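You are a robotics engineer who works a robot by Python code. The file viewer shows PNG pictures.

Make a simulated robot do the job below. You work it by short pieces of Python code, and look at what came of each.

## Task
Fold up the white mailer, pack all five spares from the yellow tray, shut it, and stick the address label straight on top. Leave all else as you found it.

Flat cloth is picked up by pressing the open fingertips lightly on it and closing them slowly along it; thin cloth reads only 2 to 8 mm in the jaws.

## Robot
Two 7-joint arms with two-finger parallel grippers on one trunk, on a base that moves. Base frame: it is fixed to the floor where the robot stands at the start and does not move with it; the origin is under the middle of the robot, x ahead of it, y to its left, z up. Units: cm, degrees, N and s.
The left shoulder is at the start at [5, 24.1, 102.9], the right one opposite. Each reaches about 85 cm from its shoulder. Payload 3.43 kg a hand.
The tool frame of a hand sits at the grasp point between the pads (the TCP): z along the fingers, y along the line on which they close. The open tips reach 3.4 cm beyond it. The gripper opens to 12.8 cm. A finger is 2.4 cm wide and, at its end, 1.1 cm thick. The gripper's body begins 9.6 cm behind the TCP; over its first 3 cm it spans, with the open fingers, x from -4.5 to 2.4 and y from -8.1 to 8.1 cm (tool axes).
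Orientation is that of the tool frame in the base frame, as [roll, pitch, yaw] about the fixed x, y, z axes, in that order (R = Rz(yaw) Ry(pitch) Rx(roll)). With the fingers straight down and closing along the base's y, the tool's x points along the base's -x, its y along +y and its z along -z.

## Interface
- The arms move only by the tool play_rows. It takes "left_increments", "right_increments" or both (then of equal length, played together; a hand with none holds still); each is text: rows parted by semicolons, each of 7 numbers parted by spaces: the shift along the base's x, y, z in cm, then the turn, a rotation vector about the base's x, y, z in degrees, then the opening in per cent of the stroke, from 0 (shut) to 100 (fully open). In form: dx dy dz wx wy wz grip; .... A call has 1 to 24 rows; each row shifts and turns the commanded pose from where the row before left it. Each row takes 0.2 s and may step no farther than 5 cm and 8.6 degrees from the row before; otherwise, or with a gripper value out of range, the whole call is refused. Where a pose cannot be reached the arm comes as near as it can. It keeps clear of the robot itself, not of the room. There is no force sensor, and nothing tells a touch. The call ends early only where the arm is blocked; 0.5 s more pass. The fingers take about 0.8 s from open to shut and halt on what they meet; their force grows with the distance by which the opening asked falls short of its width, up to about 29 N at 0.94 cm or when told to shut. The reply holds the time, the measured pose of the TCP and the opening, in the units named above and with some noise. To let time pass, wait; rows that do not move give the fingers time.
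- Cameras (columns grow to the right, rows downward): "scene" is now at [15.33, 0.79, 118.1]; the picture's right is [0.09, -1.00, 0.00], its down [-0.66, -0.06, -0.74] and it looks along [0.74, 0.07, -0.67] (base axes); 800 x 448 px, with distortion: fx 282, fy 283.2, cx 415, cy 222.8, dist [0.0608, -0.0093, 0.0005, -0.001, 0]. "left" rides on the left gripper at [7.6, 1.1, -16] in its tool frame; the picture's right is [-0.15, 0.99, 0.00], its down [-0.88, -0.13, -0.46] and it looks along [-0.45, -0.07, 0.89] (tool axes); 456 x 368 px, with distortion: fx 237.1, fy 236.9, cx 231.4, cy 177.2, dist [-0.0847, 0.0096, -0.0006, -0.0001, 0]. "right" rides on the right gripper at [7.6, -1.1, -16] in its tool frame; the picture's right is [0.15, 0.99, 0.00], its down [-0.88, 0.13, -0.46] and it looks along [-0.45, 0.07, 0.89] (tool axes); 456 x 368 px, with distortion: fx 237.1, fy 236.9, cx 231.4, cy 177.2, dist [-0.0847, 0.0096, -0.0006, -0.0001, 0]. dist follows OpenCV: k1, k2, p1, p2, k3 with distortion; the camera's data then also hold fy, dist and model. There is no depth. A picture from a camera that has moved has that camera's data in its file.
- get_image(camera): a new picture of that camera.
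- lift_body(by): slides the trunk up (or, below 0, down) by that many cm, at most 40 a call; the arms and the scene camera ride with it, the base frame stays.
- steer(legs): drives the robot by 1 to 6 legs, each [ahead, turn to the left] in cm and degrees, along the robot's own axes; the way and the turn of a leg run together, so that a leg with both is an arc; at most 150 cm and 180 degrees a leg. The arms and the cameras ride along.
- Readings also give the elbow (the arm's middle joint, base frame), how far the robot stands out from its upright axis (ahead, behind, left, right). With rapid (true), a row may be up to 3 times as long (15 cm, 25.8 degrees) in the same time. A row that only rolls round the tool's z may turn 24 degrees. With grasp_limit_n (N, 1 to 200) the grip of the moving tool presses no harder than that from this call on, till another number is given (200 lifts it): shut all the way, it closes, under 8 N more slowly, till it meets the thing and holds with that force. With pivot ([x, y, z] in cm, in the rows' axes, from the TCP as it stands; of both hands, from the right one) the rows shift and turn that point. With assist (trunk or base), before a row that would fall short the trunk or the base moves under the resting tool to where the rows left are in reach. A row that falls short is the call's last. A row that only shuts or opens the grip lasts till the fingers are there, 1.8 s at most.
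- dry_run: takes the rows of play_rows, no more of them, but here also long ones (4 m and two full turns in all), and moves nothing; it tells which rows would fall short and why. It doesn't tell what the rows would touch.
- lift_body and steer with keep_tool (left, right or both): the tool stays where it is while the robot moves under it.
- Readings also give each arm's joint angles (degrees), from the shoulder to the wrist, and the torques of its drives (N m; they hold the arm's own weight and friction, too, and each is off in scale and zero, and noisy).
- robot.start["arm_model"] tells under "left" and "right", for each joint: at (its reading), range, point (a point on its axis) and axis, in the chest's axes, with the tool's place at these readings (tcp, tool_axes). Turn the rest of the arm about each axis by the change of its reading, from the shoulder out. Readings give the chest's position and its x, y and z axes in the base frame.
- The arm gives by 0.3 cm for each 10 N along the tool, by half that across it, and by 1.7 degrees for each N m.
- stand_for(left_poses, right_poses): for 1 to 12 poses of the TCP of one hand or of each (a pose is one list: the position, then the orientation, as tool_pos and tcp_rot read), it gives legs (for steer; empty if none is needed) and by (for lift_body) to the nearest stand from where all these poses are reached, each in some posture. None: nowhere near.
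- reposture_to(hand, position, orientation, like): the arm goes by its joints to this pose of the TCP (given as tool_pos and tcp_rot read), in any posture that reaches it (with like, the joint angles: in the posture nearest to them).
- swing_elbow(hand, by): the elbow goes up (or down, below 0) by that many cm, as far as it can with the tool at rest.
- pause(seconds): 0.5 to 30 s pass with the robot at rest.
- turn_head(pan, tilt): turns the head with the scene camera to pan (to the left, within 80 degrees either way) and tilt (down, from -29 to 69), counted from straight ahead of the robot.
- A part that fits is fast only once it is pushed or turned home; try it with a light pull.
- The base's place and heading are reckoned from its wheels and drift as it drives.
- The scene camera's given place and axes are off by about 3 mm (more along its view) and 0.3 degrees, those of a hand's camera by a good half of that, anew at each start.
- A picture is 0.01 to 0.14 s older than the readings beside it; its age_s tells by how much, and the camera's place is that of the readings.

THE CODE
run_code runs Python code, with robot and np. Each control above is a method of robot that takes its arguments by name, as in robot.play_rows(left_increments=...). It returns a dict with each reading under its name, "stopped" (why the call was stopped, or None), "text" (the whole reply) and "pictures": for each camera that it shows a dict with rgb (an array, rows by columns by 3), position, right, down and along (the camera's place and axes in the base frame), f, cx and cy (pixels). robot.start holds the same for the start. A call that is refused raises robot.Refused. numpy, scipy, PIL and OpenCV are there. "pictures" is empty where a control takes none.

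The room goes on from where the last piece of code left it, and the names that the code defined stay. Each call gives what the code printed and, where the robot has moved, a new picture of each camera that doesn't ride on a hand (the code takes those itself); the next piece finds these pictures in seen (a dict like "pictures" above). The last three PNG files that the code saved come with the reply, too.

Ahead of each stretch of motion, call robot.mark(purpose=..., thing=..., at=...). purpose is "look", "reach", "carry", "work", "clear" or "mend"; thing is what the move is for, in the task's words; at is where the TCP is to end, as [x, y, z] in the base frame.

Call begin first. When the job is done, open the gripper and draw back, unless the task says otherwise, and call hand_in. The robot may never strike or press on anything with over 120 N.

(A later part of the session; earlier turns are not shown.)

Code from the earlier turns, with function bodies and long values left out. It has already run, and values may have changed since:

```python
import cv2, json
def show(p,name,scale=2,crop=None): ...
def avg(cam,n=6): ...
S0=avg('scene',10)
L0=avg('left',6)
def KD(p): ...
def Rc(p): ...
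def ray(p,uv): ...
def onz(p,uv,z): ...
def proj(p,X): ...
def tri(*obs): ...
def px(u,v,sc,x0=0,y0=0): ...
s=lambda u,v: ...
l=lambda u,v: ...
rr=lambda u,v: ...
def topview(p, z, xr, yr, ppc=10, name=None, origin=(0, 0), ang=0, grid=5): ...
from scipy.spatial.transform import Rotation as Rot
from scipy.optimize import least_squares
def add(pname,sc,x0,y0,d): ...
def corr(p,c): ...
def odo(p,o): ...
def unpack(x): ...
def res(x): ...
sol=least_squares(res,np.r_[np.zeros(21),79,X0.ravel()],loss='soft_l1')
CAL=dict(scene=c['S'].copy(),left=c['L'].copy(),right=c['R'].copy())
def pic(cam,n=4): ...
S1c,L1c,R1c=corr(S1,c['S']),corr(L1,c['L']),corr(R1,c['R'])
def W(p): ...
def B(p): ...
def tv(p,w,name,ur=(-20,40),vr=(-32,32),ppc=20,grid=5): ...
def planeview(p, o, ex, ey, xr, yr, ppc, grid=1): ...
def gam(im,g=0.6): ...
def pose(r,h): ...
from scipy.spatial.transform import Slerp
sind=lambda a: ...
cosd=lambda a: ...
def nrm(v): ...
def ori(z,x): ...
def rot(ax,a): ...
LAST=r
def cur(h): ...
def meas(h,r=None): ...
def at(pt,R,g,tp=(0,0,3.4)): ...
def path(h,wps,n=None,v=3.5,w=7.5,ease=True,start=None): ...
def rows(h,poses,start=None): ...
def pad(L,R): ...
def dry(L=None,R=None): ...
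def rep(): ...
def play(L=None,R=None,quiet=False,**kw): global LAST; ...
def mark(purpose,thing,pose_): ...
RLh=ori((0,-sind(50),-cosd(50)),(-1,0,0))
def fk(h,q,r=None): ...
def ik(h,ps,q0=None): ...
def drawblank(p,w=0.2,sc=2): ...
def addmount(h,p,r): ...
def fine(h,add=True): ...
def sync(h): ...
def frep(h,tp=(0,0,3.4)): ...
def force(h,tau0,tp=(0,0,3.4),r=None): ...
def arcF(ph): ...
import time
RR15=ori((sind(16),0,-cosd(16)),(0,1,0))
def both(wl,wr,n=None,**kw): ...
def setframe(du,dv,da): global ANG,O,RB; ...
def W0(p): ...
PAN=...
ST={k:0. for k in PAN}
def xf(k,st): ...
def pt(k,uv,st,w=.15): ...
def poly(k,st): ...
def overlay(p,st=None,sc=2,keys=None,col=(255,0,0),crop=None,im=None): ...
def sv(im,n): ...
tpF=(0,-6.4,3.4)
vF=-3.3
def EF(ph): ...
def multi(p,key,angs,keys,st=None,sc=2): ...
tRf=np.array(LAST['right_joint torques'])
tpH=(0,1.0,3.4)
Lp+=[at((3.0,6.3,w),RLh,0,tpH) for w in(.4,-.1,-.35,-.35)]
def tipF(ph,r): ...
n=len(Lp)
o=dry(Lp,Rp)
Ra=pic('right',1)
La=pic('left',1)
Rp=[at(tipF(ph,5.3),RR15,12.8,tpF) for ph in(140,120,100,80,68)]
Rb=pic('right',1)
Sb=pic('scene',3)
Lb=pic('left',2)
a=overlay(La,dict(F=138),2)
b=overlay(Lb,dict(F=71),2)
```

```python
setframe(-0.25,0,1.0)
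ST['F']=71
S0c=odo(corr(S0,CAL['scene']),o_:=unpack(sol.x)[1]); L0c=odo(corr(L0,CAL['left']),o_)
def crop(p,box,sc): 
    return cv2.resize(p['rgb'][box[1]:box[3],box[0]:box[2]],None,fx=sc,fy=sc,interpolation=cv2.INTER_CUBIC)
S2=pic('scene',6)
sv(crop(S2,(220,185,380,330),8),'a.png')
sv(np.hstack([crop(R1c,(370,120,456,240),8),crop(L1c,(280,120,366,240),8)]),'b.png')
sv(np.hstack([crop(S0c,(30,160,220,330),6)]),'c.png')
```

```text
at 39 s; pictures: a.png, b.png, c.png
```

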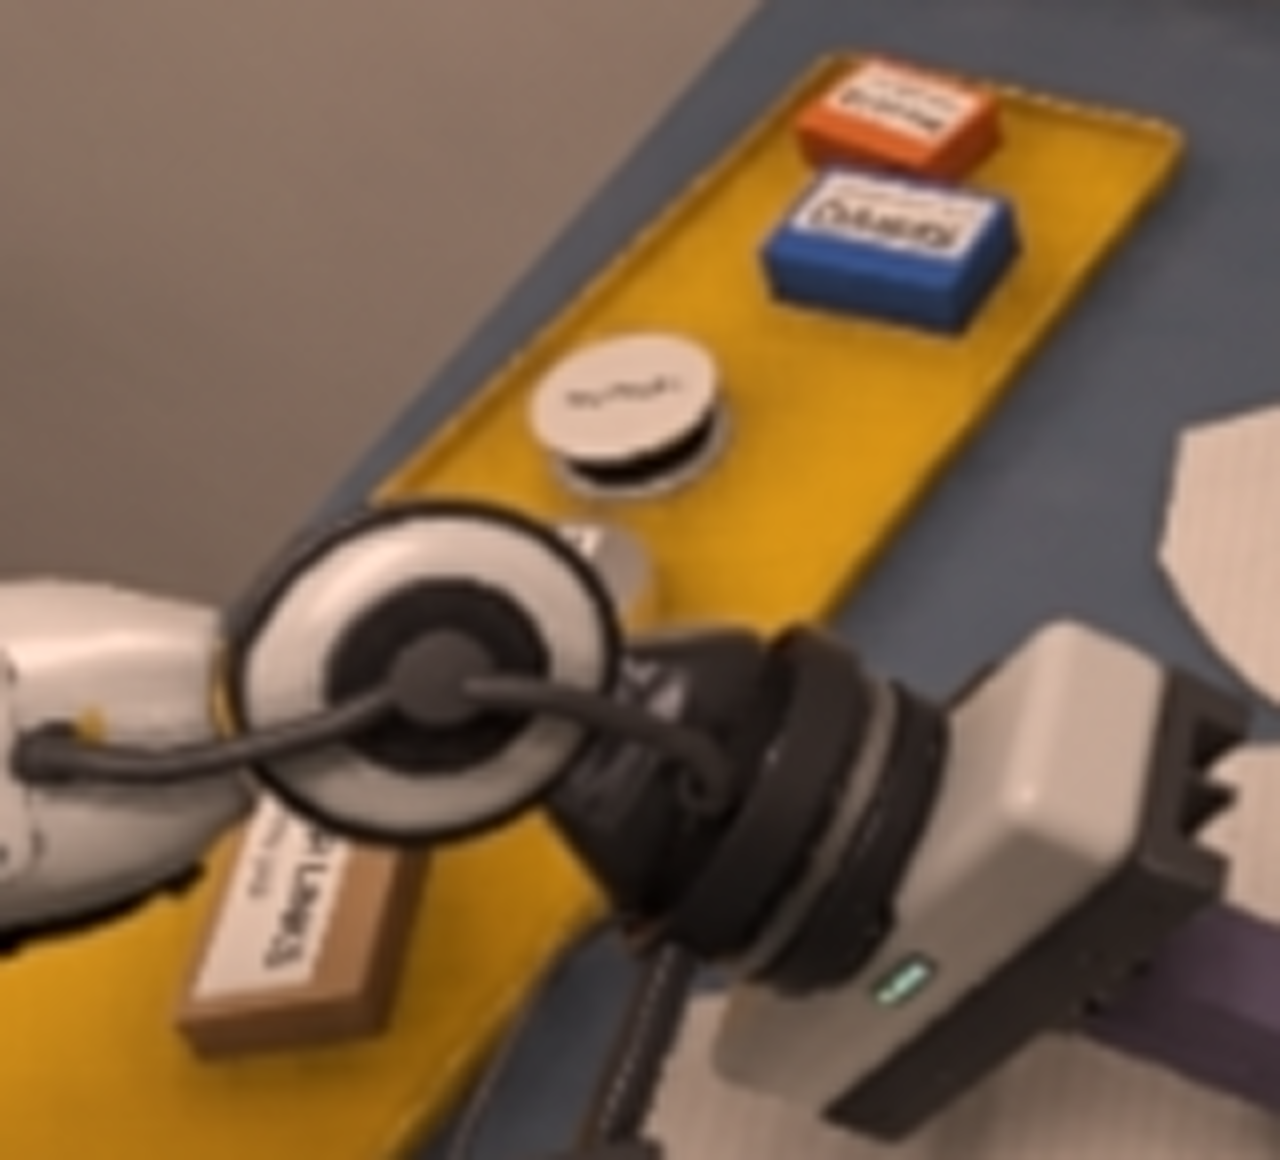

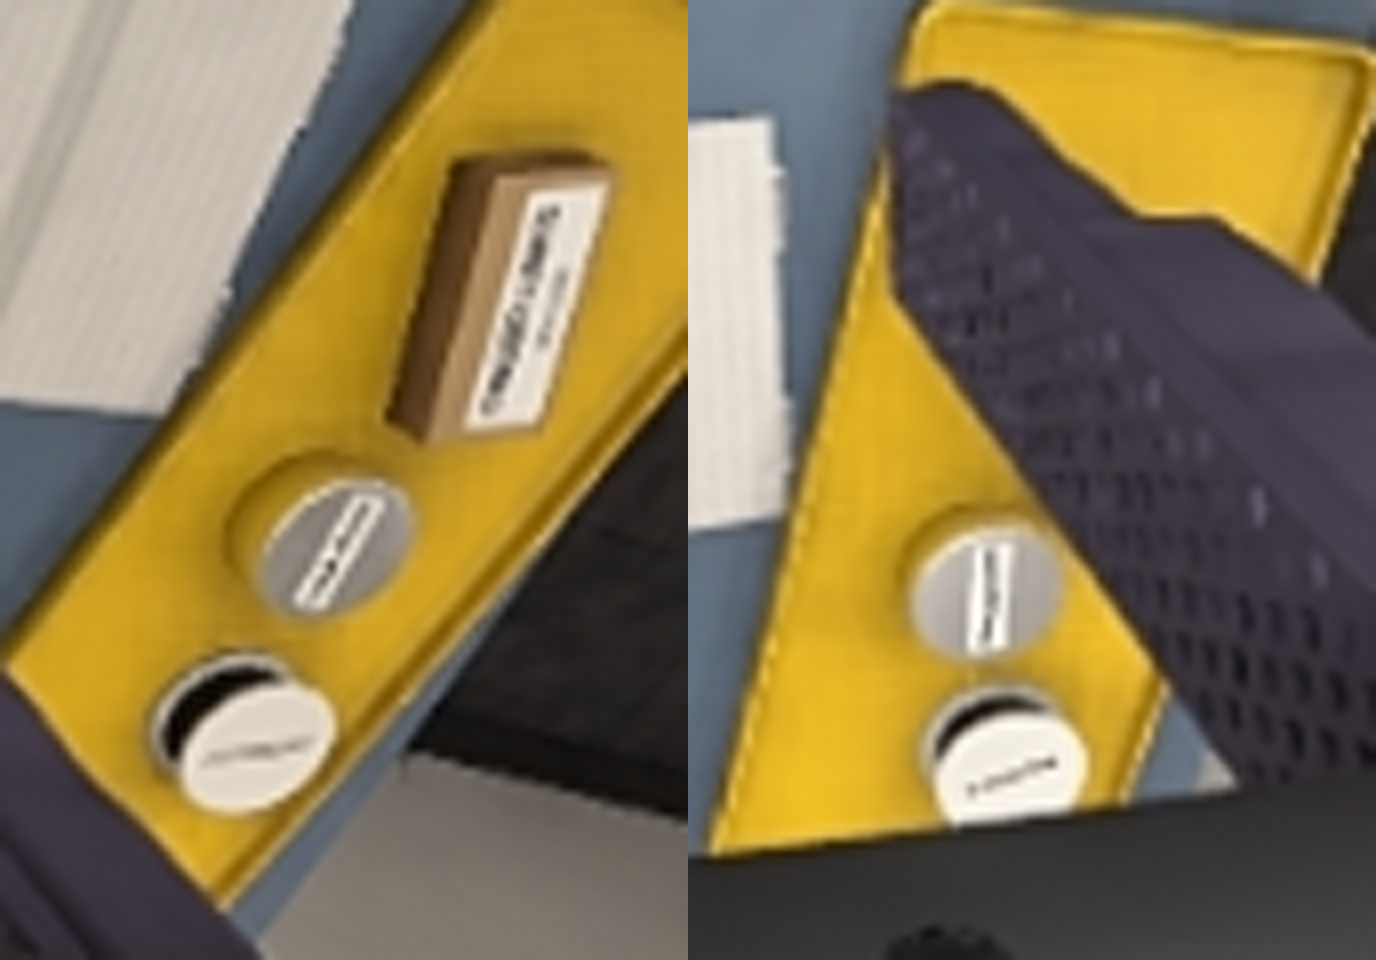

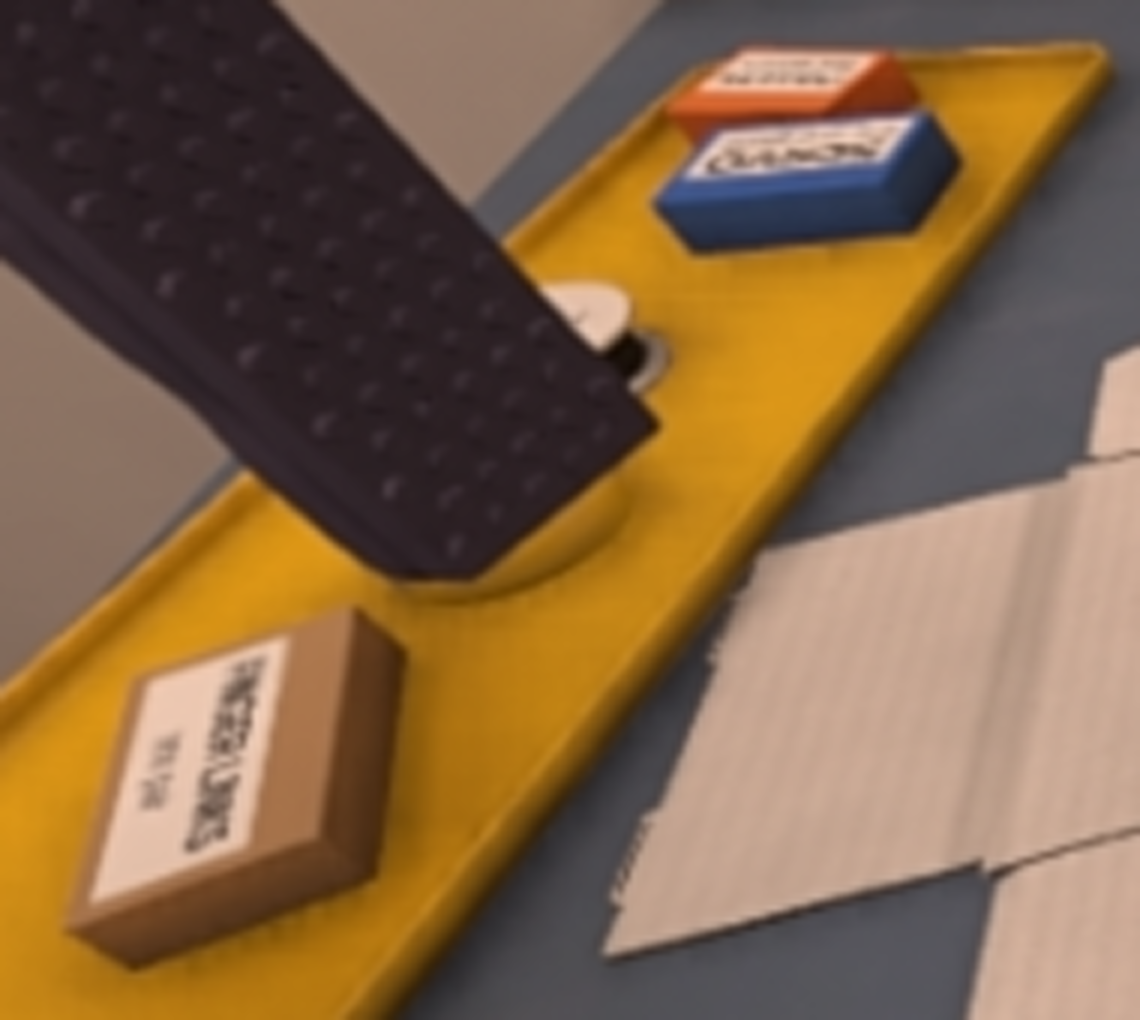

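```python
A=lambda u,v:(S2,px(u,v,8,220,185)); Br=lambda u,v:(R1c,px(u,v,8,370,120)); Bl=lambda u,v:(L1c,px(u-688,v,8,280,120)); C=lambda u,v:(S0c,px(u,v,6,30,160))
SP={}
for nm,ob in dict(spool=[A(624,397),Br(258,748),Bl(1010,775)],tin=[Br(337,548),Bl(986,596)],
   br1=[A(176,1022),Br(614,169),C(66,928)],br2=[A(363,1003),Br(497,176),C(320,840)],br3=[Br(427,441),C(358,607)],br4=[Br(542,428),C(135,675)],
   bl1=[A(760,252),C(654,203)],bl2=[A(955,283),C(884,187)],bl3=[A(1008,198),C(926,112)],or1=[A(797,120),C(668,103)],or2=[A(930,152),C(828,92)],or3=[A(995,92),C(888,50)]).items():
    X_,e=tri(*ob); SP[nm]=X_; print(nm,B(X_),e)
print('tray',[B(onz(*ob,79.3)) for ob in(A(1185,130),A(830,55),Bl(925,5),Bl(1375,50))])
print('chest',B(LAST['chest position']),'card',B(W0([20,-26.3,0])))
def lean(h,a,cam='front',yaw=0):
    sg=1 if h=='left' else -1
    z=np.array([0,-sg*sind(a),-cosd(a)])
    x={'front':(-1,0,0),'back':(1,0,0),'top':(0,-sg*cosd(a),sind(a)),'under':(0,sg*cosd(a),-sind(a))}[cam]
    return rot((0,0,1),sg*yaw)@ori(z,x)     # yaw>0: hand swings toward the robot
for cam in('front','top'):
    for a_,y_ in((55,0),(65,0),(55,15)):
        for tip in((16.5,19,3),(16.5,10,3),(7.65,9,7),(2.5,9,4.5)):
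            q,e=ik('left',at(tip,lean('left',a_,cam,y_),0)); print(cam,a_,y_,tip,q.round(),round(e,2))
```

```text
spool [26.22 33.97  2.5 ] [0.05, 0.05, 0.02]
tin [18.37 33.57  2.58] [0.0, 0.0]
br1 [ 5.34 38.01  2.2 ] [0.06, 0.08, 0.12]
br2 [ 5.74 33.88  2.28] [0.12, 0.09, 0.04]
br3 [14.49 35.23  2.42] [0.03, 0.03]
br4 [13.82 39.16  2.53] [0.05, 0.05]
bl1 [32.6  31.43  2.86] [0.0, 0.0]
bl2 [31.92 25.16  2.07] [0.09, 0.09]
bl3 [35.43 23.86  2.83] [0.03, 0.03]
or1 [39.39 31.86  3.12] [0.0, 0.0]
or2 [37.09 26.68  3.51] [0.0, 0.0]
or3 [41.93 25.64  2.45] [0.09, 0.09]
tray [array([41.2 , 18.72,  1.3 ]), array([45.82, 32.65,  1.3 ]), array([-1.88, 33.7 ,  1.3 ]), array([ 2.55, 47.29,  1.3 ])]
chest [-39.95   5.74  36.88] card [ 23.07 -26.48   0.  ]
front 55 0 (16.5, 19, 3) [  41.   37.  -31.   64.  -79.   82. -172.] 0.08
front 55 0 (16.5, 10, 3) [  58.   40.  -70.   69.  -57.   59. -170.] 0.01
front 55 0 (7.65, 9, 7) [  59.   55.  -75.   98.  -60.   47. -155.] 0.0
front 55 0 (2.5, 9, 4.5) [  54.   60.  -78.  108.  -64.   39. -154.] 0.0
front 65 0 (16.5, 19, 3) [  32.   27.   -7.   64.  -90.   92. -172.] 11.6
front 65 0 (16.5, 10, 3) [  35.   22.  -16.   63.  -89.   83. -172.] 1.27
front 65 0 (7.65, 9, 7) [  46.   54.  -64.   94.  -50.   49. -170.] 0.01
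front 65 0 (2.5, 9, 4.5) [  39.   59.  -65.  103.  -51.   42. -172.] 0.01
front 55 15 (16.5, 19, 3) [  52.   57.  -68.   83.  -54.   47. -164.] 0.01
front 55 15 (16.5, 10, 3) [  57.   49.  -75.   86.  -64.   38. -150.] 0.0
front 55 15 (7.65, 9, 7) [  61.   61.  -83.  112.  -78.   29. -129.] 0.0
front 55 15 (2.5, 9, 4.5) [  55.   65.  -85.  120.  -90.   23. -121.] 0.01
top 55 0 (16.5, 19, 3) [ 64.  49. -81.  64. -42.  64. -93.] 0.01
top 55 0 (16.5, 10, 3) [ 66.  42. -84.  69. -45.  54. -84.] 0.01
top 55 0 (7.65, 9, 7) [ 71.  56. -91.  98. -50.  41. -71.] 0.01
top 55 0 (2.5, 9, 4.5) [ 68.  60. -95. 108. -54.  33. -70.] 0.01
top 65 0 (16.5, 19, 3) [  57.   46.  -74.   55.  -34.   70. -103.] 0.01
top 65 0 (16.5, 10, 3) [ 58.  40. -77.  62. -36.  58. -96.] 0.01
top 65 0 (7.65, 9, 7) [ 61.  56. -84.  94. -36.  43. -88.] 0.0
top 65 0 (2.5, 9, 4.5) [ 56.  61. -86. 103. -36.  36. -92.] 0.0
top 55 15 (16.5, 19, 3) [ 63.  59. -86.  83. -42.  42. -81.] 0.01
top 55 15 (16.5, 10, 3) [ 70.  50. -94.  86. -48.  31. -69.] 0.01
top 55 15 (7.65, 9, 7) [  94.   57. -123.  112.  -44.   13.  -63.] 0.03
top 55 15 (2.5, 9, 4.5) [ 55.  65. -84. 120. -90.  23. -31.] 0.04
at 39 s; pictures: none, as the robot has not moved
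```

```python
from matplotlib.path import Path as MPath
```

```text
Traceback (most recent call last):
  File "code32", line 2, in <module>
    from matplotlib.path import Path as MPath
ModuleNotFoundError: No module named 'matplotlib'
at 39 s; pictures: none, as the robot has not moved
```

```python
SAMP={}
for k,v in PAN.items():
    Q=np.array(v[3],np.float32); lo,hi=Q.min(0),Q.max(0)
    G=[(a,b) for a in np.arange(lo[0],hi[0],.5) for b in np.arange(lo[1],hi[1],.5) if cv2.pointPolygonTest(Q,(float(a),float(b)),False)>0]
    for a,b in zip(Q,np.roll(Q,-1,0)): G+=list(a+np.linspace(0,1,int(np.linalg.norm(b-a)/.25)+2)[:,None]*(b-a))
    SAMP[k]=np.c_[np.array(G),np.full(len(G),.075)]
def parts(h,g):
    sg=1 if h=='left' else -1; yb=max(6.8,g/2+1.7)
    return {'f+':[((-1.2,g/2,-1.2),(1.2,g/2+1.1,3.4)),((-1.2,g/2,-9.6),(1.2,g/2+1.65,-1.2))],
            'f-':[((-1.2,-g/2-1.1,-1.2),(1.2,-g/2,3.4)),((-1.2,-g/2-1.65,-9.6),(1.2,-g/2,-1.2))],
            'body':[((-4.5,-yb,-12.6),(2.4,yb,-9.6)),((-3.2,-6.8,-15.5),(3,6.8,-12.6)),((-3.6,-3.6,-28),(3.6,3.6,-15.5))],
            'cam':[((6.3,sg*1.1-1.6,-19),(10.2,sg*1.1+1.6,-15)),((3,-1.5,-20),(8,2,-17.5))]}
def sdf(X,lo,hi):
    lo,hi=np.array(lo),np.array(hi); d=np.abs(X-(lo+hi)/2)-(hi-lo)/2
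    return np.linalg.norm(np.maximum(d,0),axis=1)+np.minimum(d.max(1),0)
def corners(h,ps,part=None):
    p,R,g=ps; out=[]
    for nm,bs in parts(h,g).items():
        if part and nm not in part: continue
        for lo,hi in bs: out+=[(x,y,z) for x in(lo[0],hi[0]) for y in(lo[1],hi[1]) for z in(lo[2],hi[2])]
    return np.array(out)@R.T+p
def clear(h,ps,st=None,thr=1.0,keys=None):
    st={**ST,**(st or {})}; p,R,g=ps; out={}
    for k in keys or PAN:
        Rk,tk=xf(k,st); X_=(SAMP[k]@Rk.T+tk-p)@R
        for nm,bs in parts(h,g).items():
            d=min(sdf(X_,*b).min() for b in bs)-.075
            if d<thr: out[nm+':'+k]=round(float(d),2)
    lw=corners(h,ps,['body','cam'])[:,2].min()
    if lw<3.5: out['bodylow']=round(float(lw),2)
    lw=corners(h,ps,['f+','f-'])[:,2].min()
    if lw<thr: out['tiplow']=round(float(lw),2)
    return out
def handgap(pl,pr):
    def cloud(h,ps):
        p,R,g=ps; out=[]
        for bs in parts(h,g).values():
            for lo,hi in bs: out.append(np.stack(np.meshgrid(*[np.linspace(a,b,max(2,int((b-a)/1.5)+1)) for a,b in zip(lo,hi)]),-1).reshape(-1,3))
        return np.vstack(out)@R.T+p
    X_=(cloud('left',pl)-pr[0])@pr[1]
    return round(float(min(sdf(X_,*b).min() for bs in parts('right',pr[2]).values() for b in bs)),1)
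def check(h,Pz,st=None,thr=1.0):
    for i,ps in enumerate(Pz):
        c_=clear(h,ps,st[i] if isinstance(st,list) else st,thr)
        if c_: print(h,i,c_)
def wallpt(ph,r,v): return np.array([-7.65-r*cosd(ph)-.05,v,r*sind(ph)+.1])
def Rpinch(ph,a=62): return rot((0,1,0),ph-90)@lean('right',a,'top')
pinch=lambda g,ph=72:at(wallpt(ph,3.0,-7.5),Rpinch(ph),g)
print(cur('right'),Rpinch(72))
RL60=lean('left',60,'top')
Rp=path('right',[at(wallpt(72,4.0,-5.5)+[1,0,.3],Rpinch(72,30),8),pinch(3)],n=13)+[pinch(0)]*3
Lp=path('left',[at((4.5,8,3.5),lean('left',50,'front'),0),at((11,15,5),rot(lean('left',55,'front')[:,2],45)@lean('left',55,'front'),0),at((17,18,2.4),RL60,0)],n=16)
print(Lp[8][1],RL60)
check('right',Rp,thr=.7);check('left',Lp)
o=dry(Lp,Rp)
```

```text
(array([-4.87, -3.22,  9.89]), array([[ 0.02,  0.96,  0.28],
       [ 1.  , -0.02, -0.  ],
       [ 0.  ,  0.28, -0.96]]), 12.8) [[-0.27  0.95  0.15]
 [ 0.47  0.    0.88]
 [ 0.84  0.31 -0.45]]
[[-0.87  0.49 -0.01]
 [ 0.29  0.49 -0.82]
 [-0.4  -0.72 -0.57]] [[ 0.   -1.    0.  ]
 [-0.5   0.   -0.87]
 [ 0.87  0.   -0.5 ]]
right 12 {'bodylow': 2.88}
right 13 {'f+:F': -0.04, 'f-:F': -0.18, 'f+:eFR': -0.01, 'f-:eFR': -0.19, 'bodylow': 2.88}
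right 14 {'f+:F': -0.04, 'f-:F': -0.18, 'f+:eFR': -0.01, 'f-:eFR': -0.19, 'bodylow': 2.88}
right 15 {'f+:F': -0.04, 'f-:F': -0.18, 'f+:eFR': -0.01, 'f-:eFR': -0.19, 'bodylow': 2.88}
left hand would fall short: row 5, 6, 7 (row 5: joint 7 at its end (1 is at the shoulder); short by 1.6 cm and 7.0 degrees; another posture of the arm reaches the last pose; with assist the robot looks for a place from which the rows are in reach)
at 39 s; pictures: scene
```

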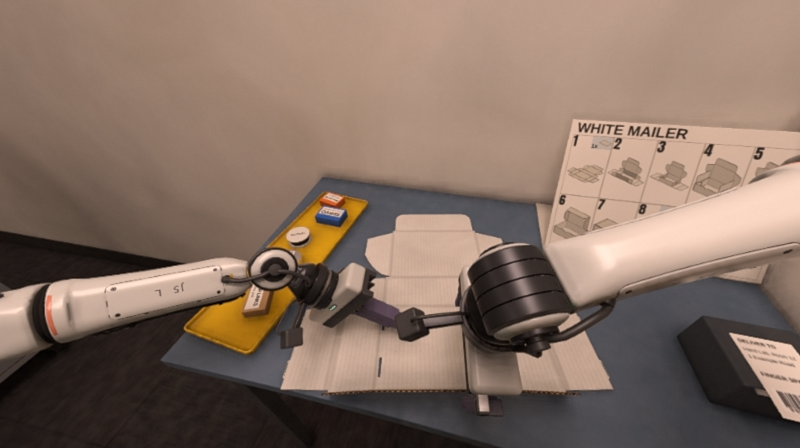

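```python
def mix(Ra_,Rb_,t): return Slerp([0,1],Rot.from_matrix([Ra_,Rb_]))(t).as_matrix()
Rl0=cur('left')[1]
Lp=path('left',[at((4.5,8,3.2),mix(Rl0,RL60,.2),0),at((11,14.5,4.5),mix(Rl0,RL60,.6),0),at((17,18,2.4),RL60,0)],n=15)
Rp=Rp[:15]
check('left',Lp)
# the tip of the blank about its right edge
def rolled(a,v0=-27.):
    Rr_=rot((1,0,0),a); c0=np.array([0,v0,0]); return dict(R0=Rr_,t0=c0-Rr_@c0)
def moved(ps,st): return (st['R0']@ps[0]+st['t0'],st['R0']@ps[1],ps[2])
Rroll=[moved(pinch(0),rolled(a)) for a in(1.5,4.5,8,11,12.5)]
print(clear('left',Lp[-1],rolled(12.5),3),clear('left',Lp[-1],rolled(3),3),clear('right',Rroll[-1],rolled(12.5),3,['SR','IR','base']))
o=dry(Lp,Rp+Rroll); assert 'every row' in o['text']
mark('reach','white mailer (front wall and lid)',Rp[-1])
play(Lp,Rp,quiet=True); frep('right');frep('left')
Sb=pic('scene',2);La=pic('left',1);Ra=pic('right',1)
sv(overlay(Sb,None,3,crop=(200,150,700,440)),'s.png');sv(np.vstack([overlay(La),overlay(Ra)]),'l.png')
```

```text
left 0 {'f+:base': 0.05, 'f-:base': 0.87, 'tiplow': 0.14}
{'tiplow': 1.36} {'f+:eKL': 1.91, 'f-:eKL': 2.87, 'f+:DL': 2.76, 'f-:DL': 2.18, 'tiplow': 1.36} {'f+:base': 1.91, 'f-:base': 1.91}
every row is in reach
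right pt [-8.55 -7.62  3.02] err [ 0.07 -0.12  0.07] roterr [-0.1  -0.01  0.07] w 0.27 tau [6.53, 3.3, 4.49, 2.14, 0.5, 0.33]
left pt [16.84 18.01  2.26] err [-0.16  0.01 -0.14] roterr [ 0.08 -0.01 -0.58] w 0.0 tau [13.27, 3.09, 5.51, 0.87, 0.57, 0.03]
at 42 s; pictures: scene, s.png, l.png
```

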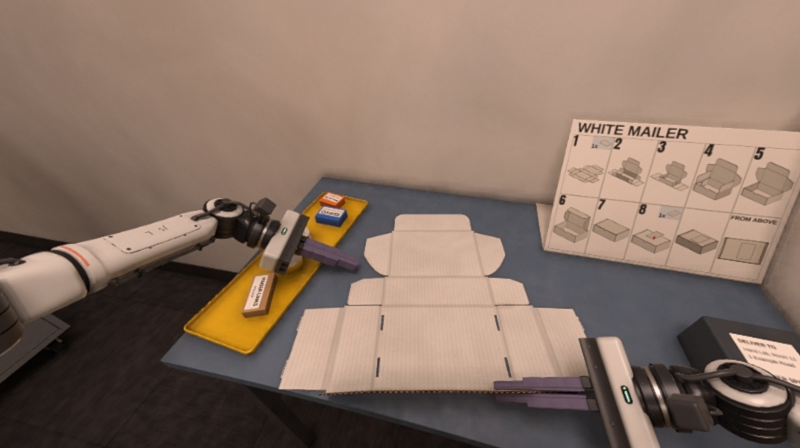

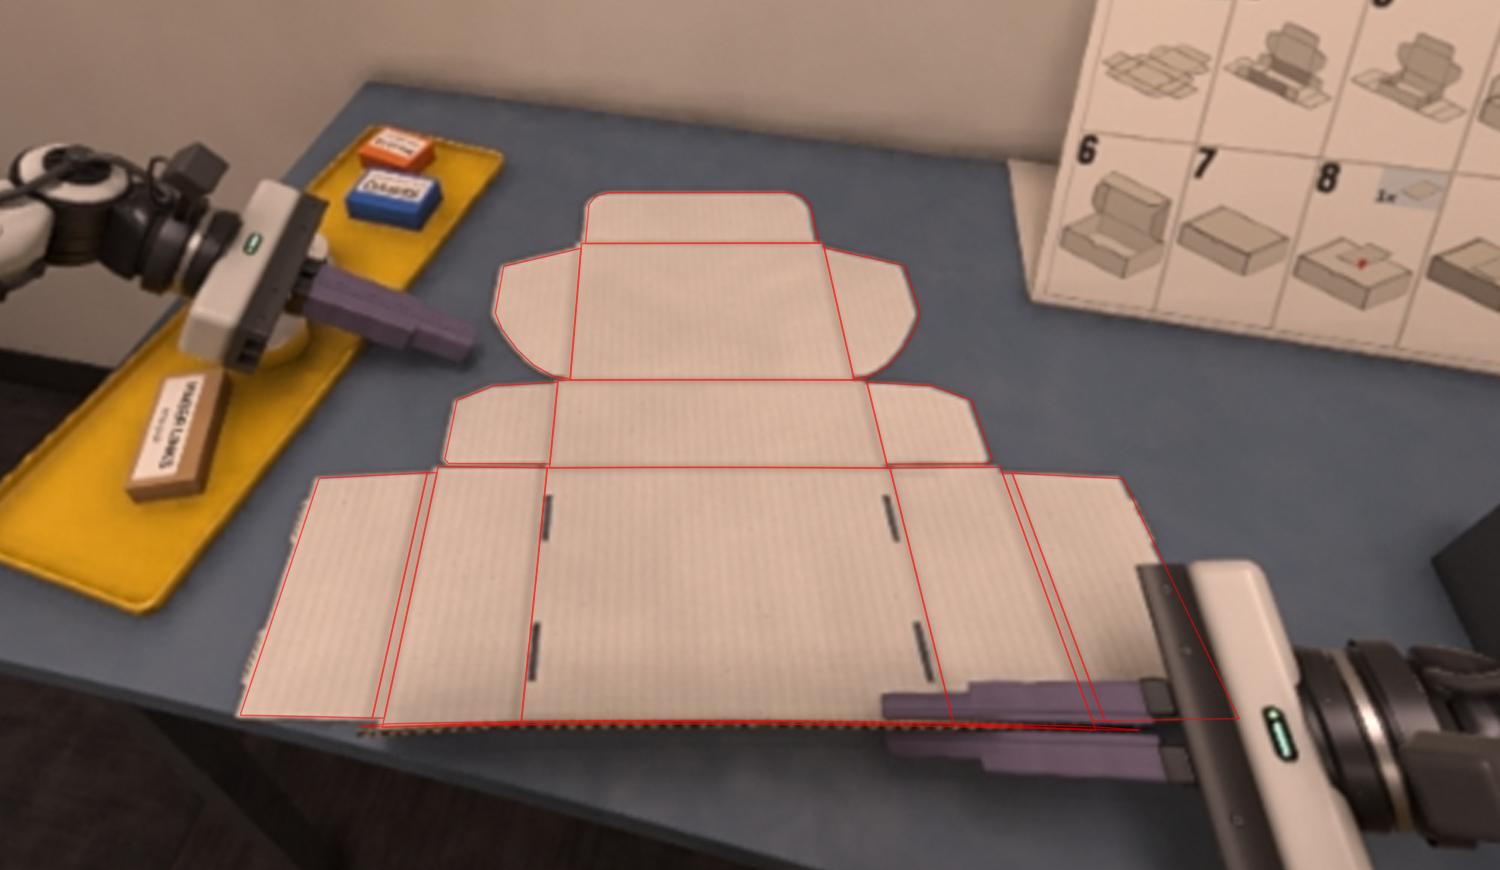

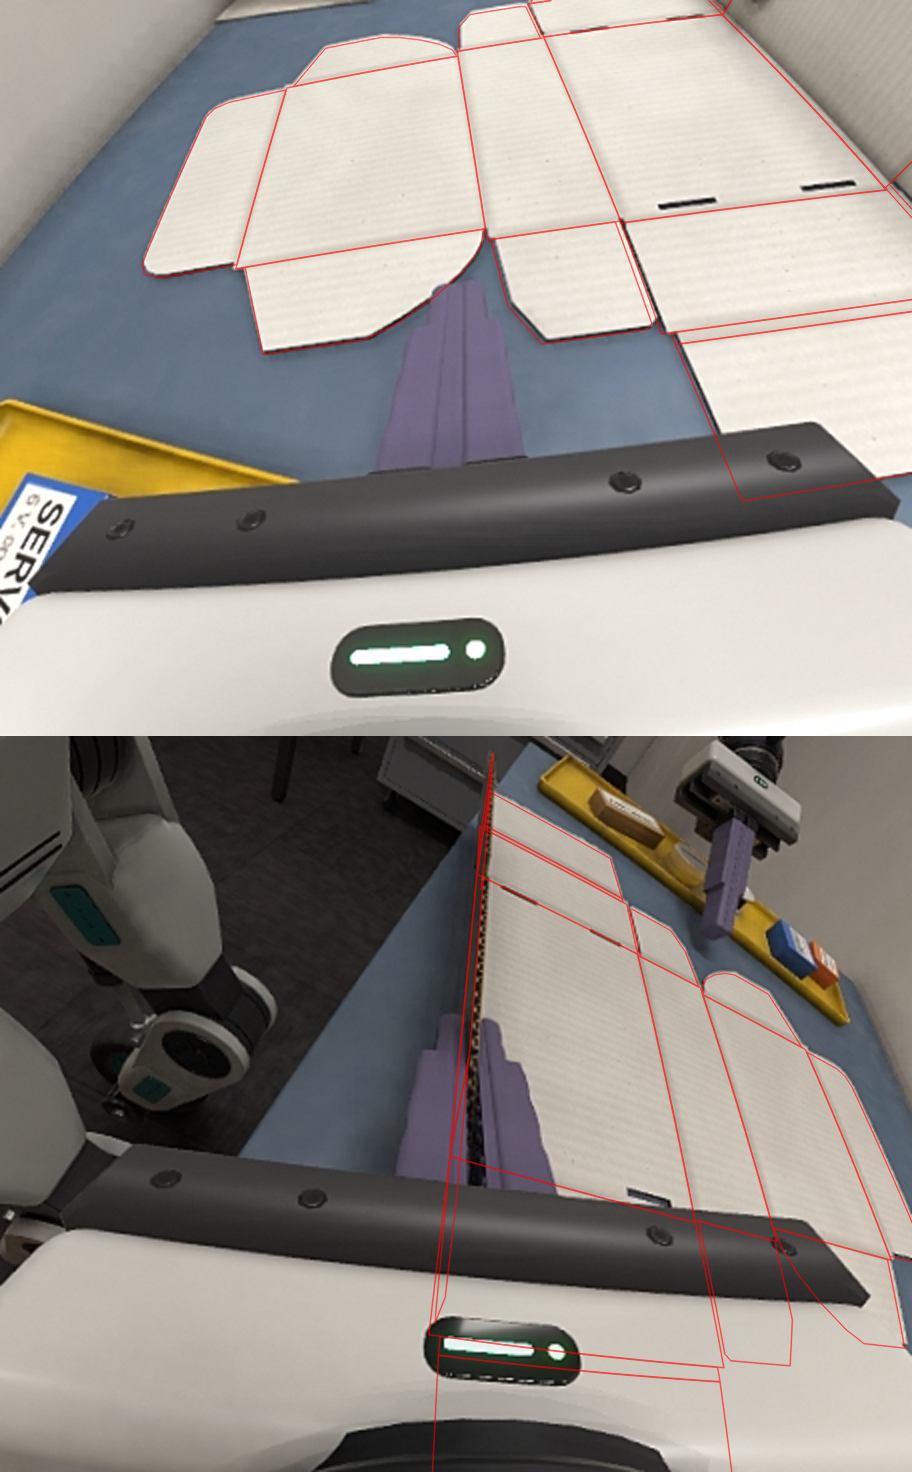

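```python
mark('work','white mailer (tip it to get under the lid)',Rroll[-1])
play(None,Rroll,quiet=True); frep('right')
Sb=pic('scene',2);La=pic('left',1);Ra=pic('right',1)
stt=rolled(12.5)
sv(overlay(Sb,stt,3,crop=(200,150,700,440)),'s.png');sv(np.vstack([overlay(La,stt),overlay(Ra,stt)]),'l.png')
```

```text
right pt [-8.55 -8.74  7.03] err [ 0.08 -0.14 -0.07] roterr [ 0.09  0.11 -0.29] w 0.27 tau [6.18, 5.08, 4.74, 2.87, 0.83, 0.63]
at 43 s; pictures: scene, s.png, l.png
```

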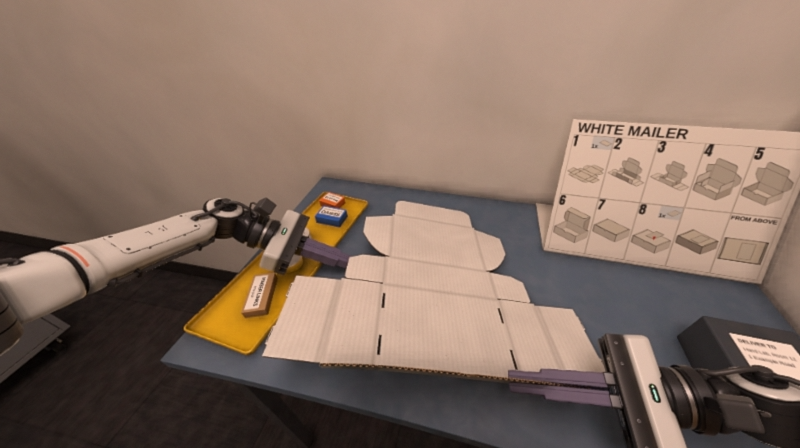

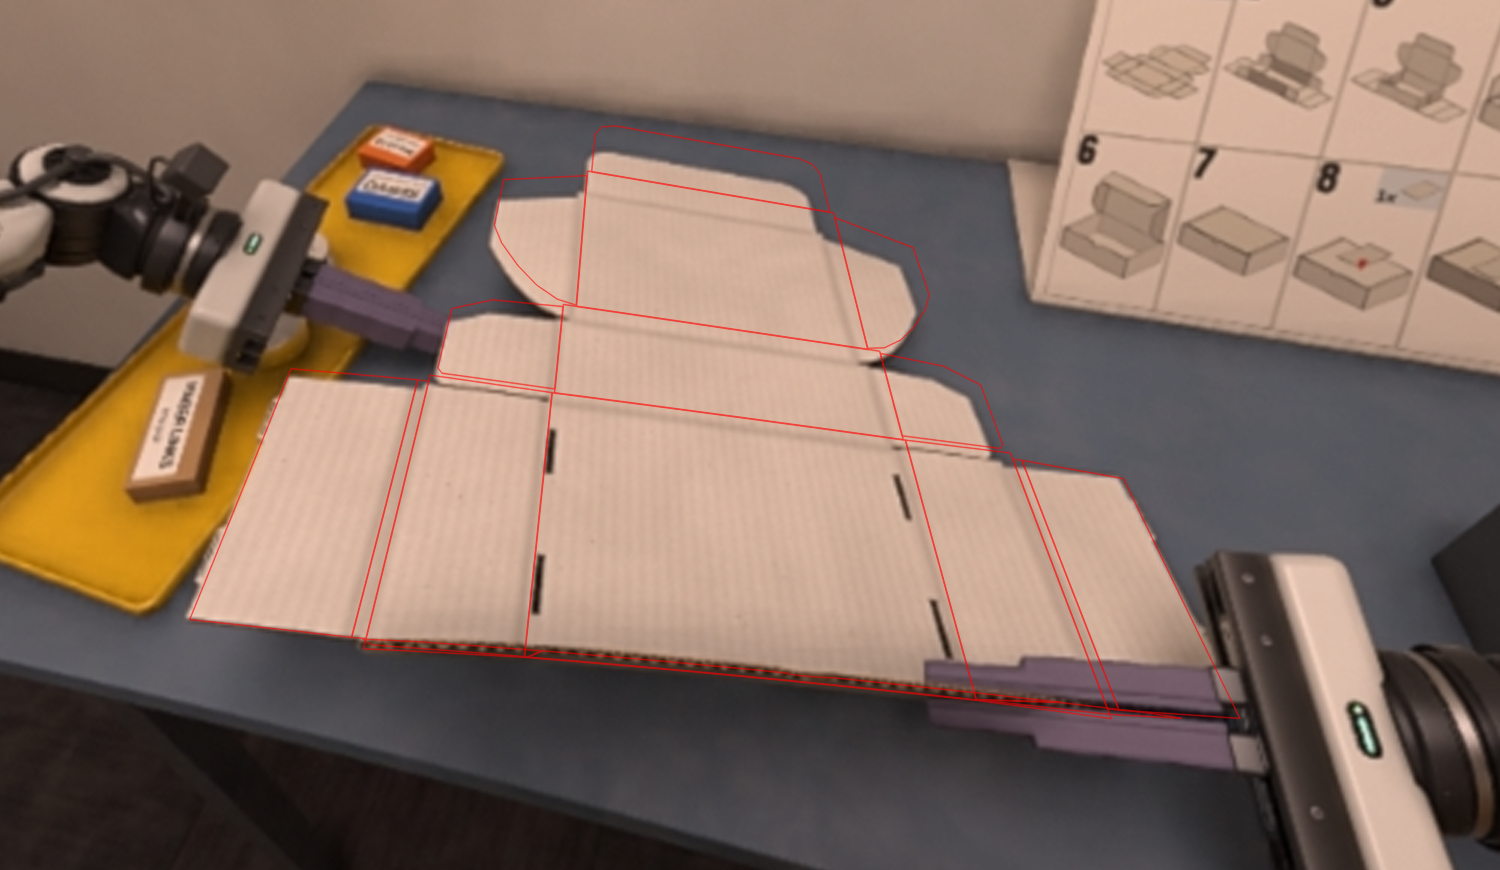

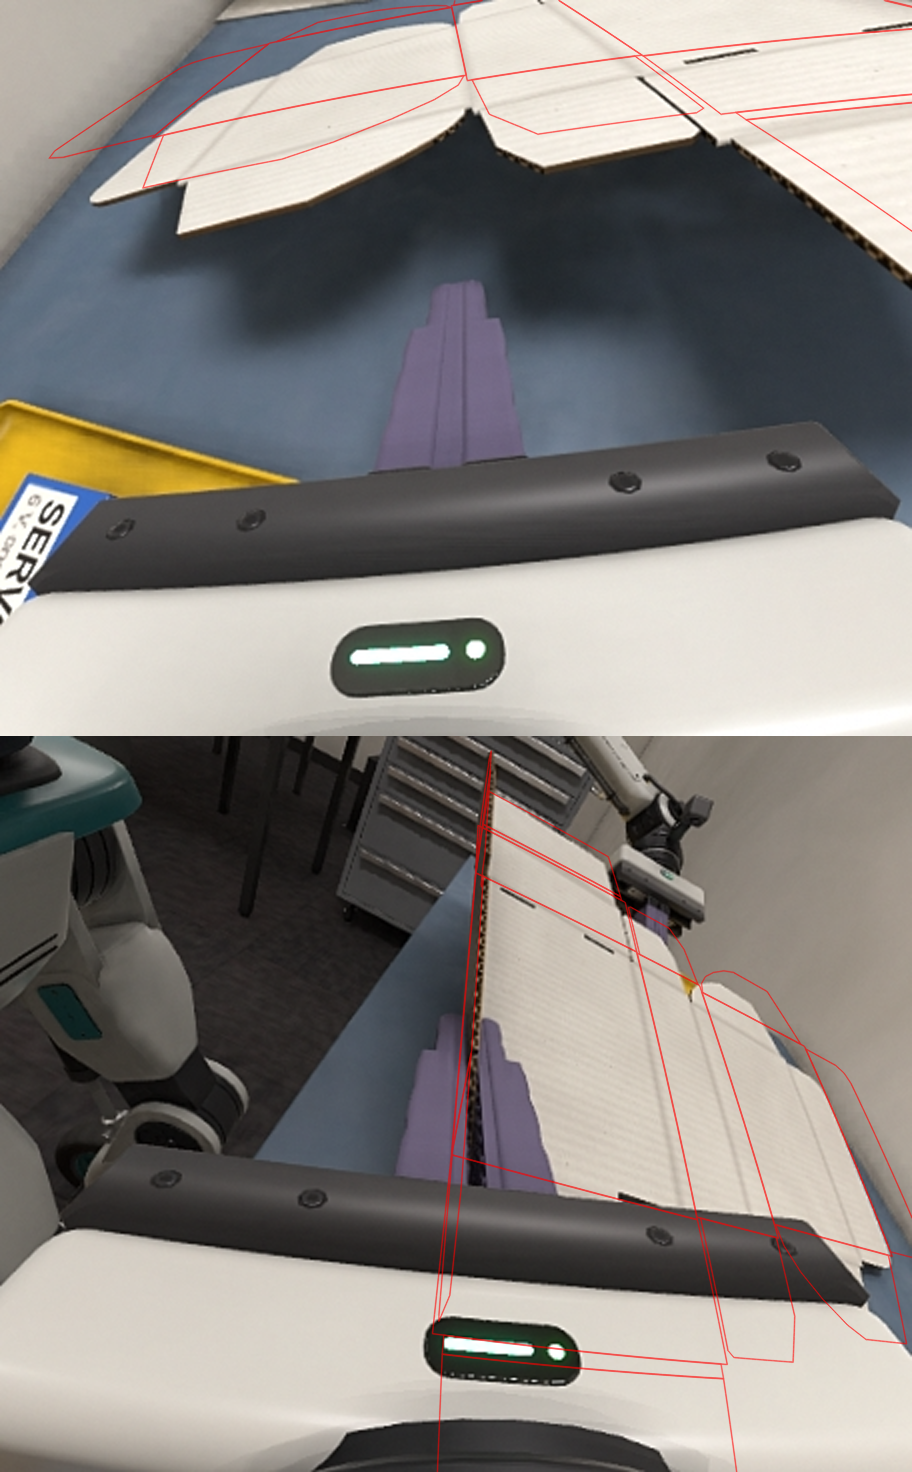

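```python
Lp=path('left',[at((16.6,9.3,2.0),RL60,0)],n=4)
mark('reach','white mailer (under the lid)',Lp[-1])
play(Lp,None,quiet=True)
Rpress=rot((0,1,0),5)@lean('right',62,'top'); tpP=(-1.2,6.5,3.4)
Rp=[moved(pinch(0),rolled(a)) for a in(10.5,7,3.5,1,0.2)]
Rp+=[(Rp[-1][0],Rp[-1][1],4.5)]
Rq=path('right',[at((-1.0,-8.3,1.0),Rpress,12,tpP)],start=Rp[-1],n=4,ease=False); Rq=[(p,R,g) for (p,R,_),g in zip(Rq,(9,12,12,12))]
Rp+=Rq+[at((-1.0,-8.3,w),Rpress,12,tpP) for w in(.2,-.3,-.3)]
check('right',Rp[5:],thr=.6)
o=dry(None,Rp); assert 'every row' in o['text']
mark('work','white mailer (hold the floor down)',Rp[-1])
play(None,Rp,quiet=True); frep('right',tpP);frep('left')
Sb=pic('scene',2);La=pic('left',1);Ra=pic('right',1)
stt=dict(K=35)
sv(overlay(Sb,stt,3,crop=(200,120,700,440)),'s.png');sv(np.vstack([overlay(La,stt),overlay(Ra,stt)]),'l.png')
```

```text
right 0 {'bodylow': 2.9}
right 5 {'f+:base': 0.06, 'bodylow': 3.27, 'tiplow': 0.15}
right 6 {'f+:base': -0.24, 'bodylow': 2.77, 'tiplow': -0.35}
right 7 {'f+:base': -0.24, 'bodylow': 2.77, 'tiplow': -0.35}
every row is in reach
right pt [-0.77 -8.34  0.56] err [ 0.23 -0.04  0.86] roterr [ 0.86 -1.37  0.29] w 11.9 tau [3.87, 3.8, 1.31, -1.57, -0.77, -1.01]
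left pt [16.43  9.25  1.6 ] err [-0.17 -0.05 -0.4 ] roterr [ 0.16 -0.2  -0.59] w 0.0 tau [15.56, 0.6, 8.07, 2.64, 1.38, 0.31]
at 48 s; pictures: scene, s.png, l.png
```

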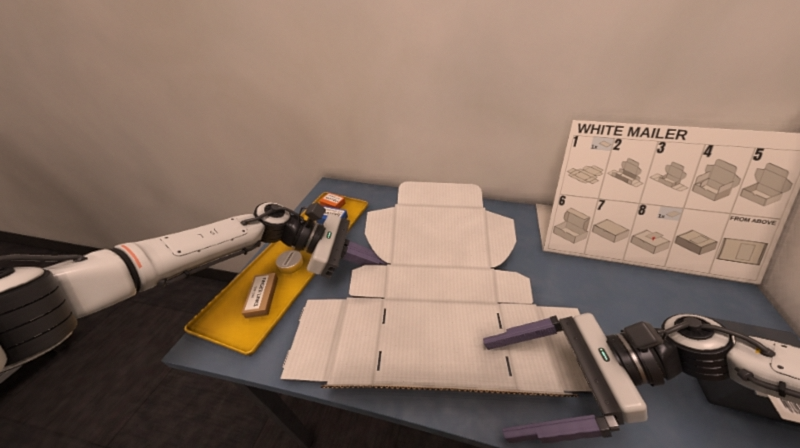

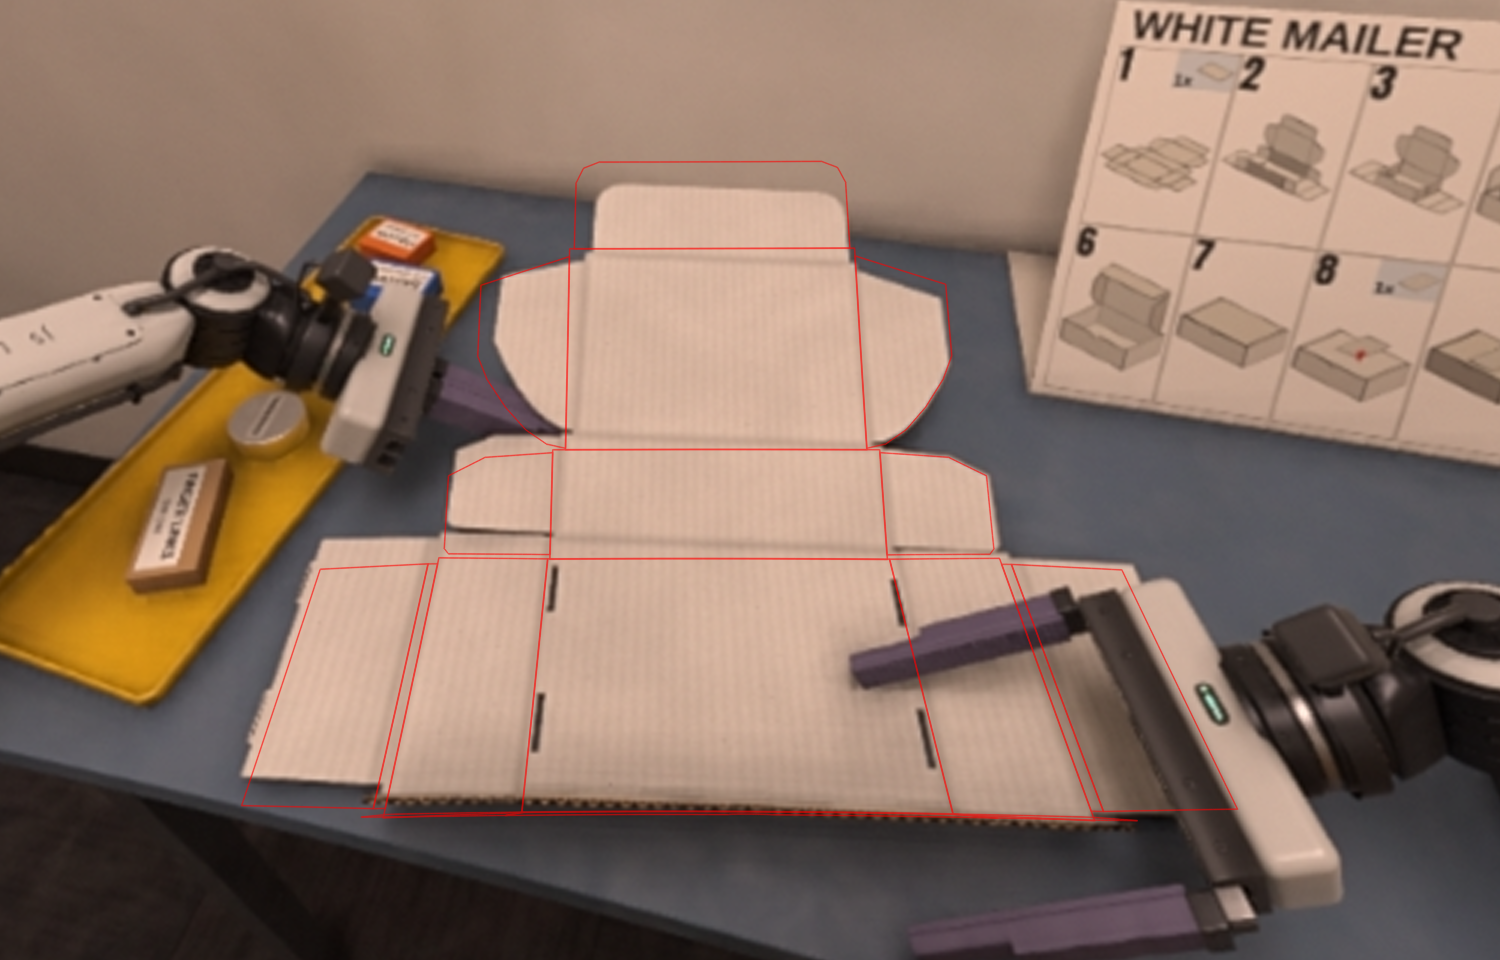

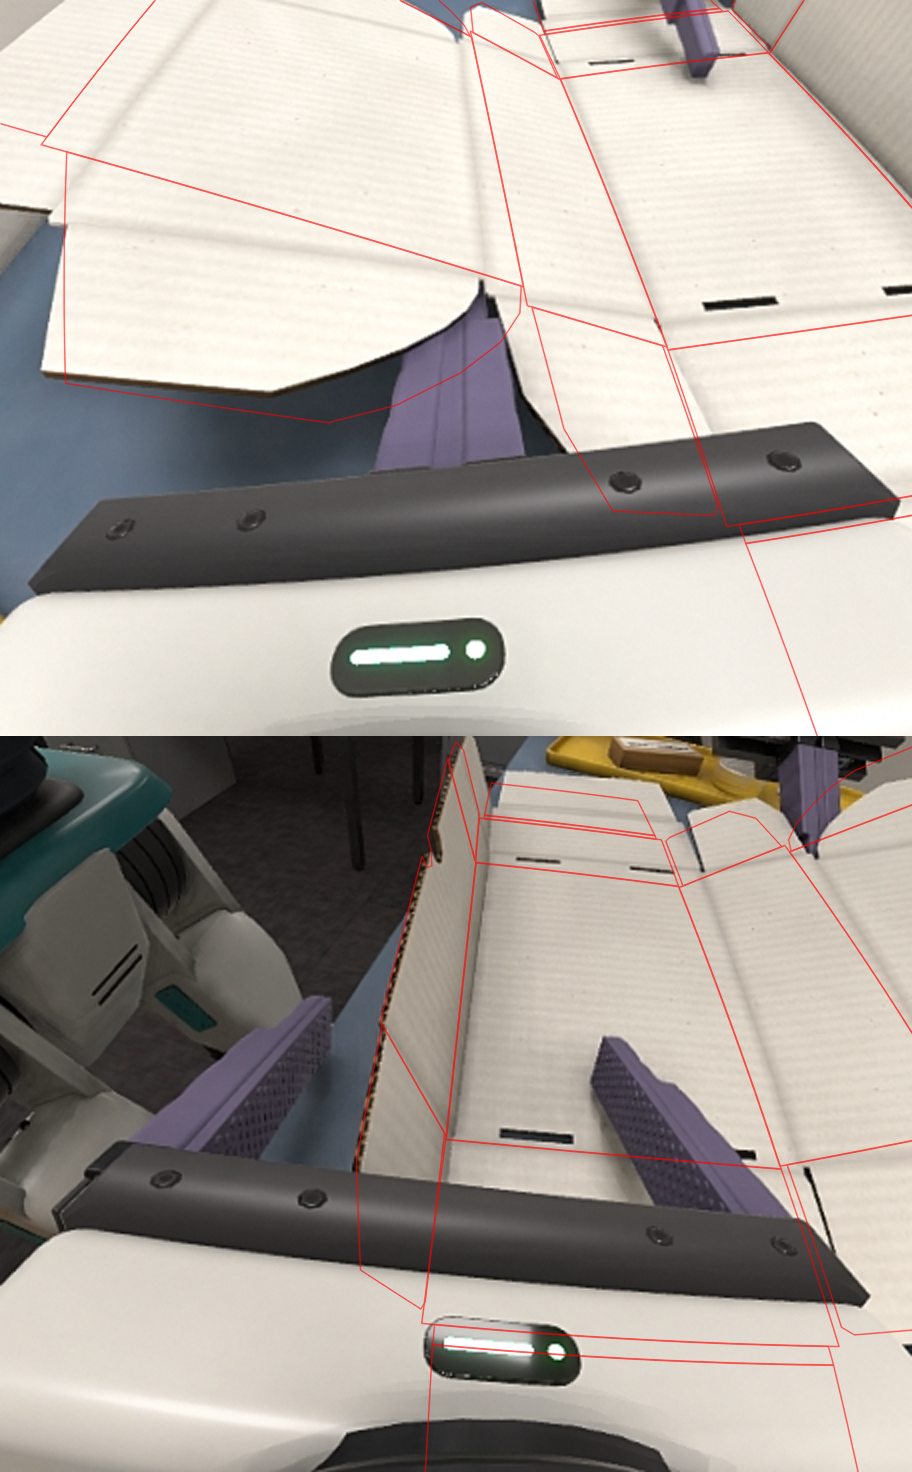

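```python
PT=dict(sLB=('base',(4.04,11.19)),sLF=('base',(-4.04,11.19)),sRB=('base',(4.04,-11.19)),sRF=('base',(-4.04,-11.19)),
 iLF=('IL',(-7.05,26.95)),iLB=('IL',(7.05,26.95)),iRF=('IR',(-7.05,-26.95)),iRB=('IR',(7.05,-26.95)),
 cBL=('base',(7.85,11.6)),cBR=('base',(7.85,-11.6)),cFL=('base',(-7.8,11.6)),cFR=('base',(-7.8,-11.6)),shL=('lid',(29.8,10.65)),shR=('lid',(29.8,-10.65)),nL=('lid',(15.05,10.65)),nR=('lid',(15.05,-10.65)))
def fit(ob,free,st0=None,prior=None):
    """ob: [(pic,(u,v),name or (panel,(u,v)))]; free: du dv da dw roll pitch + panel angles"""
    st0={**ST,**(st0 or {})}
    def mk(x):
        d=dict(zip(free,x)); st={**st0,**{k:v for k,v in d.items() if k in PAN}}
        st['R0']=rot((0,0,1),d.get('da',0))@rot((1,0,0),d.get('roll',0))@rot((0,1,0),d.get('pitch',0)); st['t0']=np.array([d.get('du',0),d.get('dv',0),d.get('dw',0)])
        return st
    x0=np.array([st0.get(k,0.) for k in free],float)
    def f(x):
        st=mk(x); out=[]
        for p,uv,nm in ob:
            k,q=PT[nm] if isinstance(nm,str) else nm
            X_=W(pt(k,q,st,.2)); out+=list((proj(p,X_)[0]-uv)*np.linalg.norm(X_-p['position'])/p['f'])
        return np.r_[out,(x-x0)*.002]
    s_=least_squares(f,x0,loss='soft_l1',f_scale=.2); print({k:round(float(v),2) for k,v in zip(free,s_.x)},'res cm',np.round(np.linalg.norm(s_.fun[:2*len(ob)].reshape(-1,2),axis=1),2))
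    return dict(zip(free,s_.x)),mk(s_.x)
def ob(p,sc,x0,y0,**d): return [(p,px(u,v,sc,x0,y0),k) for k,(u,v) in d.items()]
o1=ob(Sb,3,200,120,sLB=(553,588),sLF=(537,722),sRB=(898,602),sRF=(926,739),iLF=(243,776),iLB=(324,541),iRB=(1134,565),cBL=(551,534),cBR=(893,548),shL=(586,252),shR=(853,262),nL=(571,431))
o1+=ob(La,2,0,0,sLB=(741,304),sRB=(611,62),nL=(481,281))+ob(Ra,2,0,0,sRF=(536,400),sLF=(538,124),sLB=(652,134))
d,stf=fit(o1,['du','dv','da','dw','roll','pitch','K','lid'],dict(K=30))
```

```text
{'du': 0.42, 'dv': -0.1, 'da': -1.4, 'dw': 0.79, 'roll': 1.19, 'pitch': -3.7, 'K': 18.07, 'lid': 0.3} res cm [0.04 0.04 0.17 0.16 0.06 0.2  0.26 0.11 0.19 0.11 0.1  0.22 0.22 0.07
 0.05 0.21 0.22 0.31]
at 48 s; pictures: none, as the robot has not moved
```

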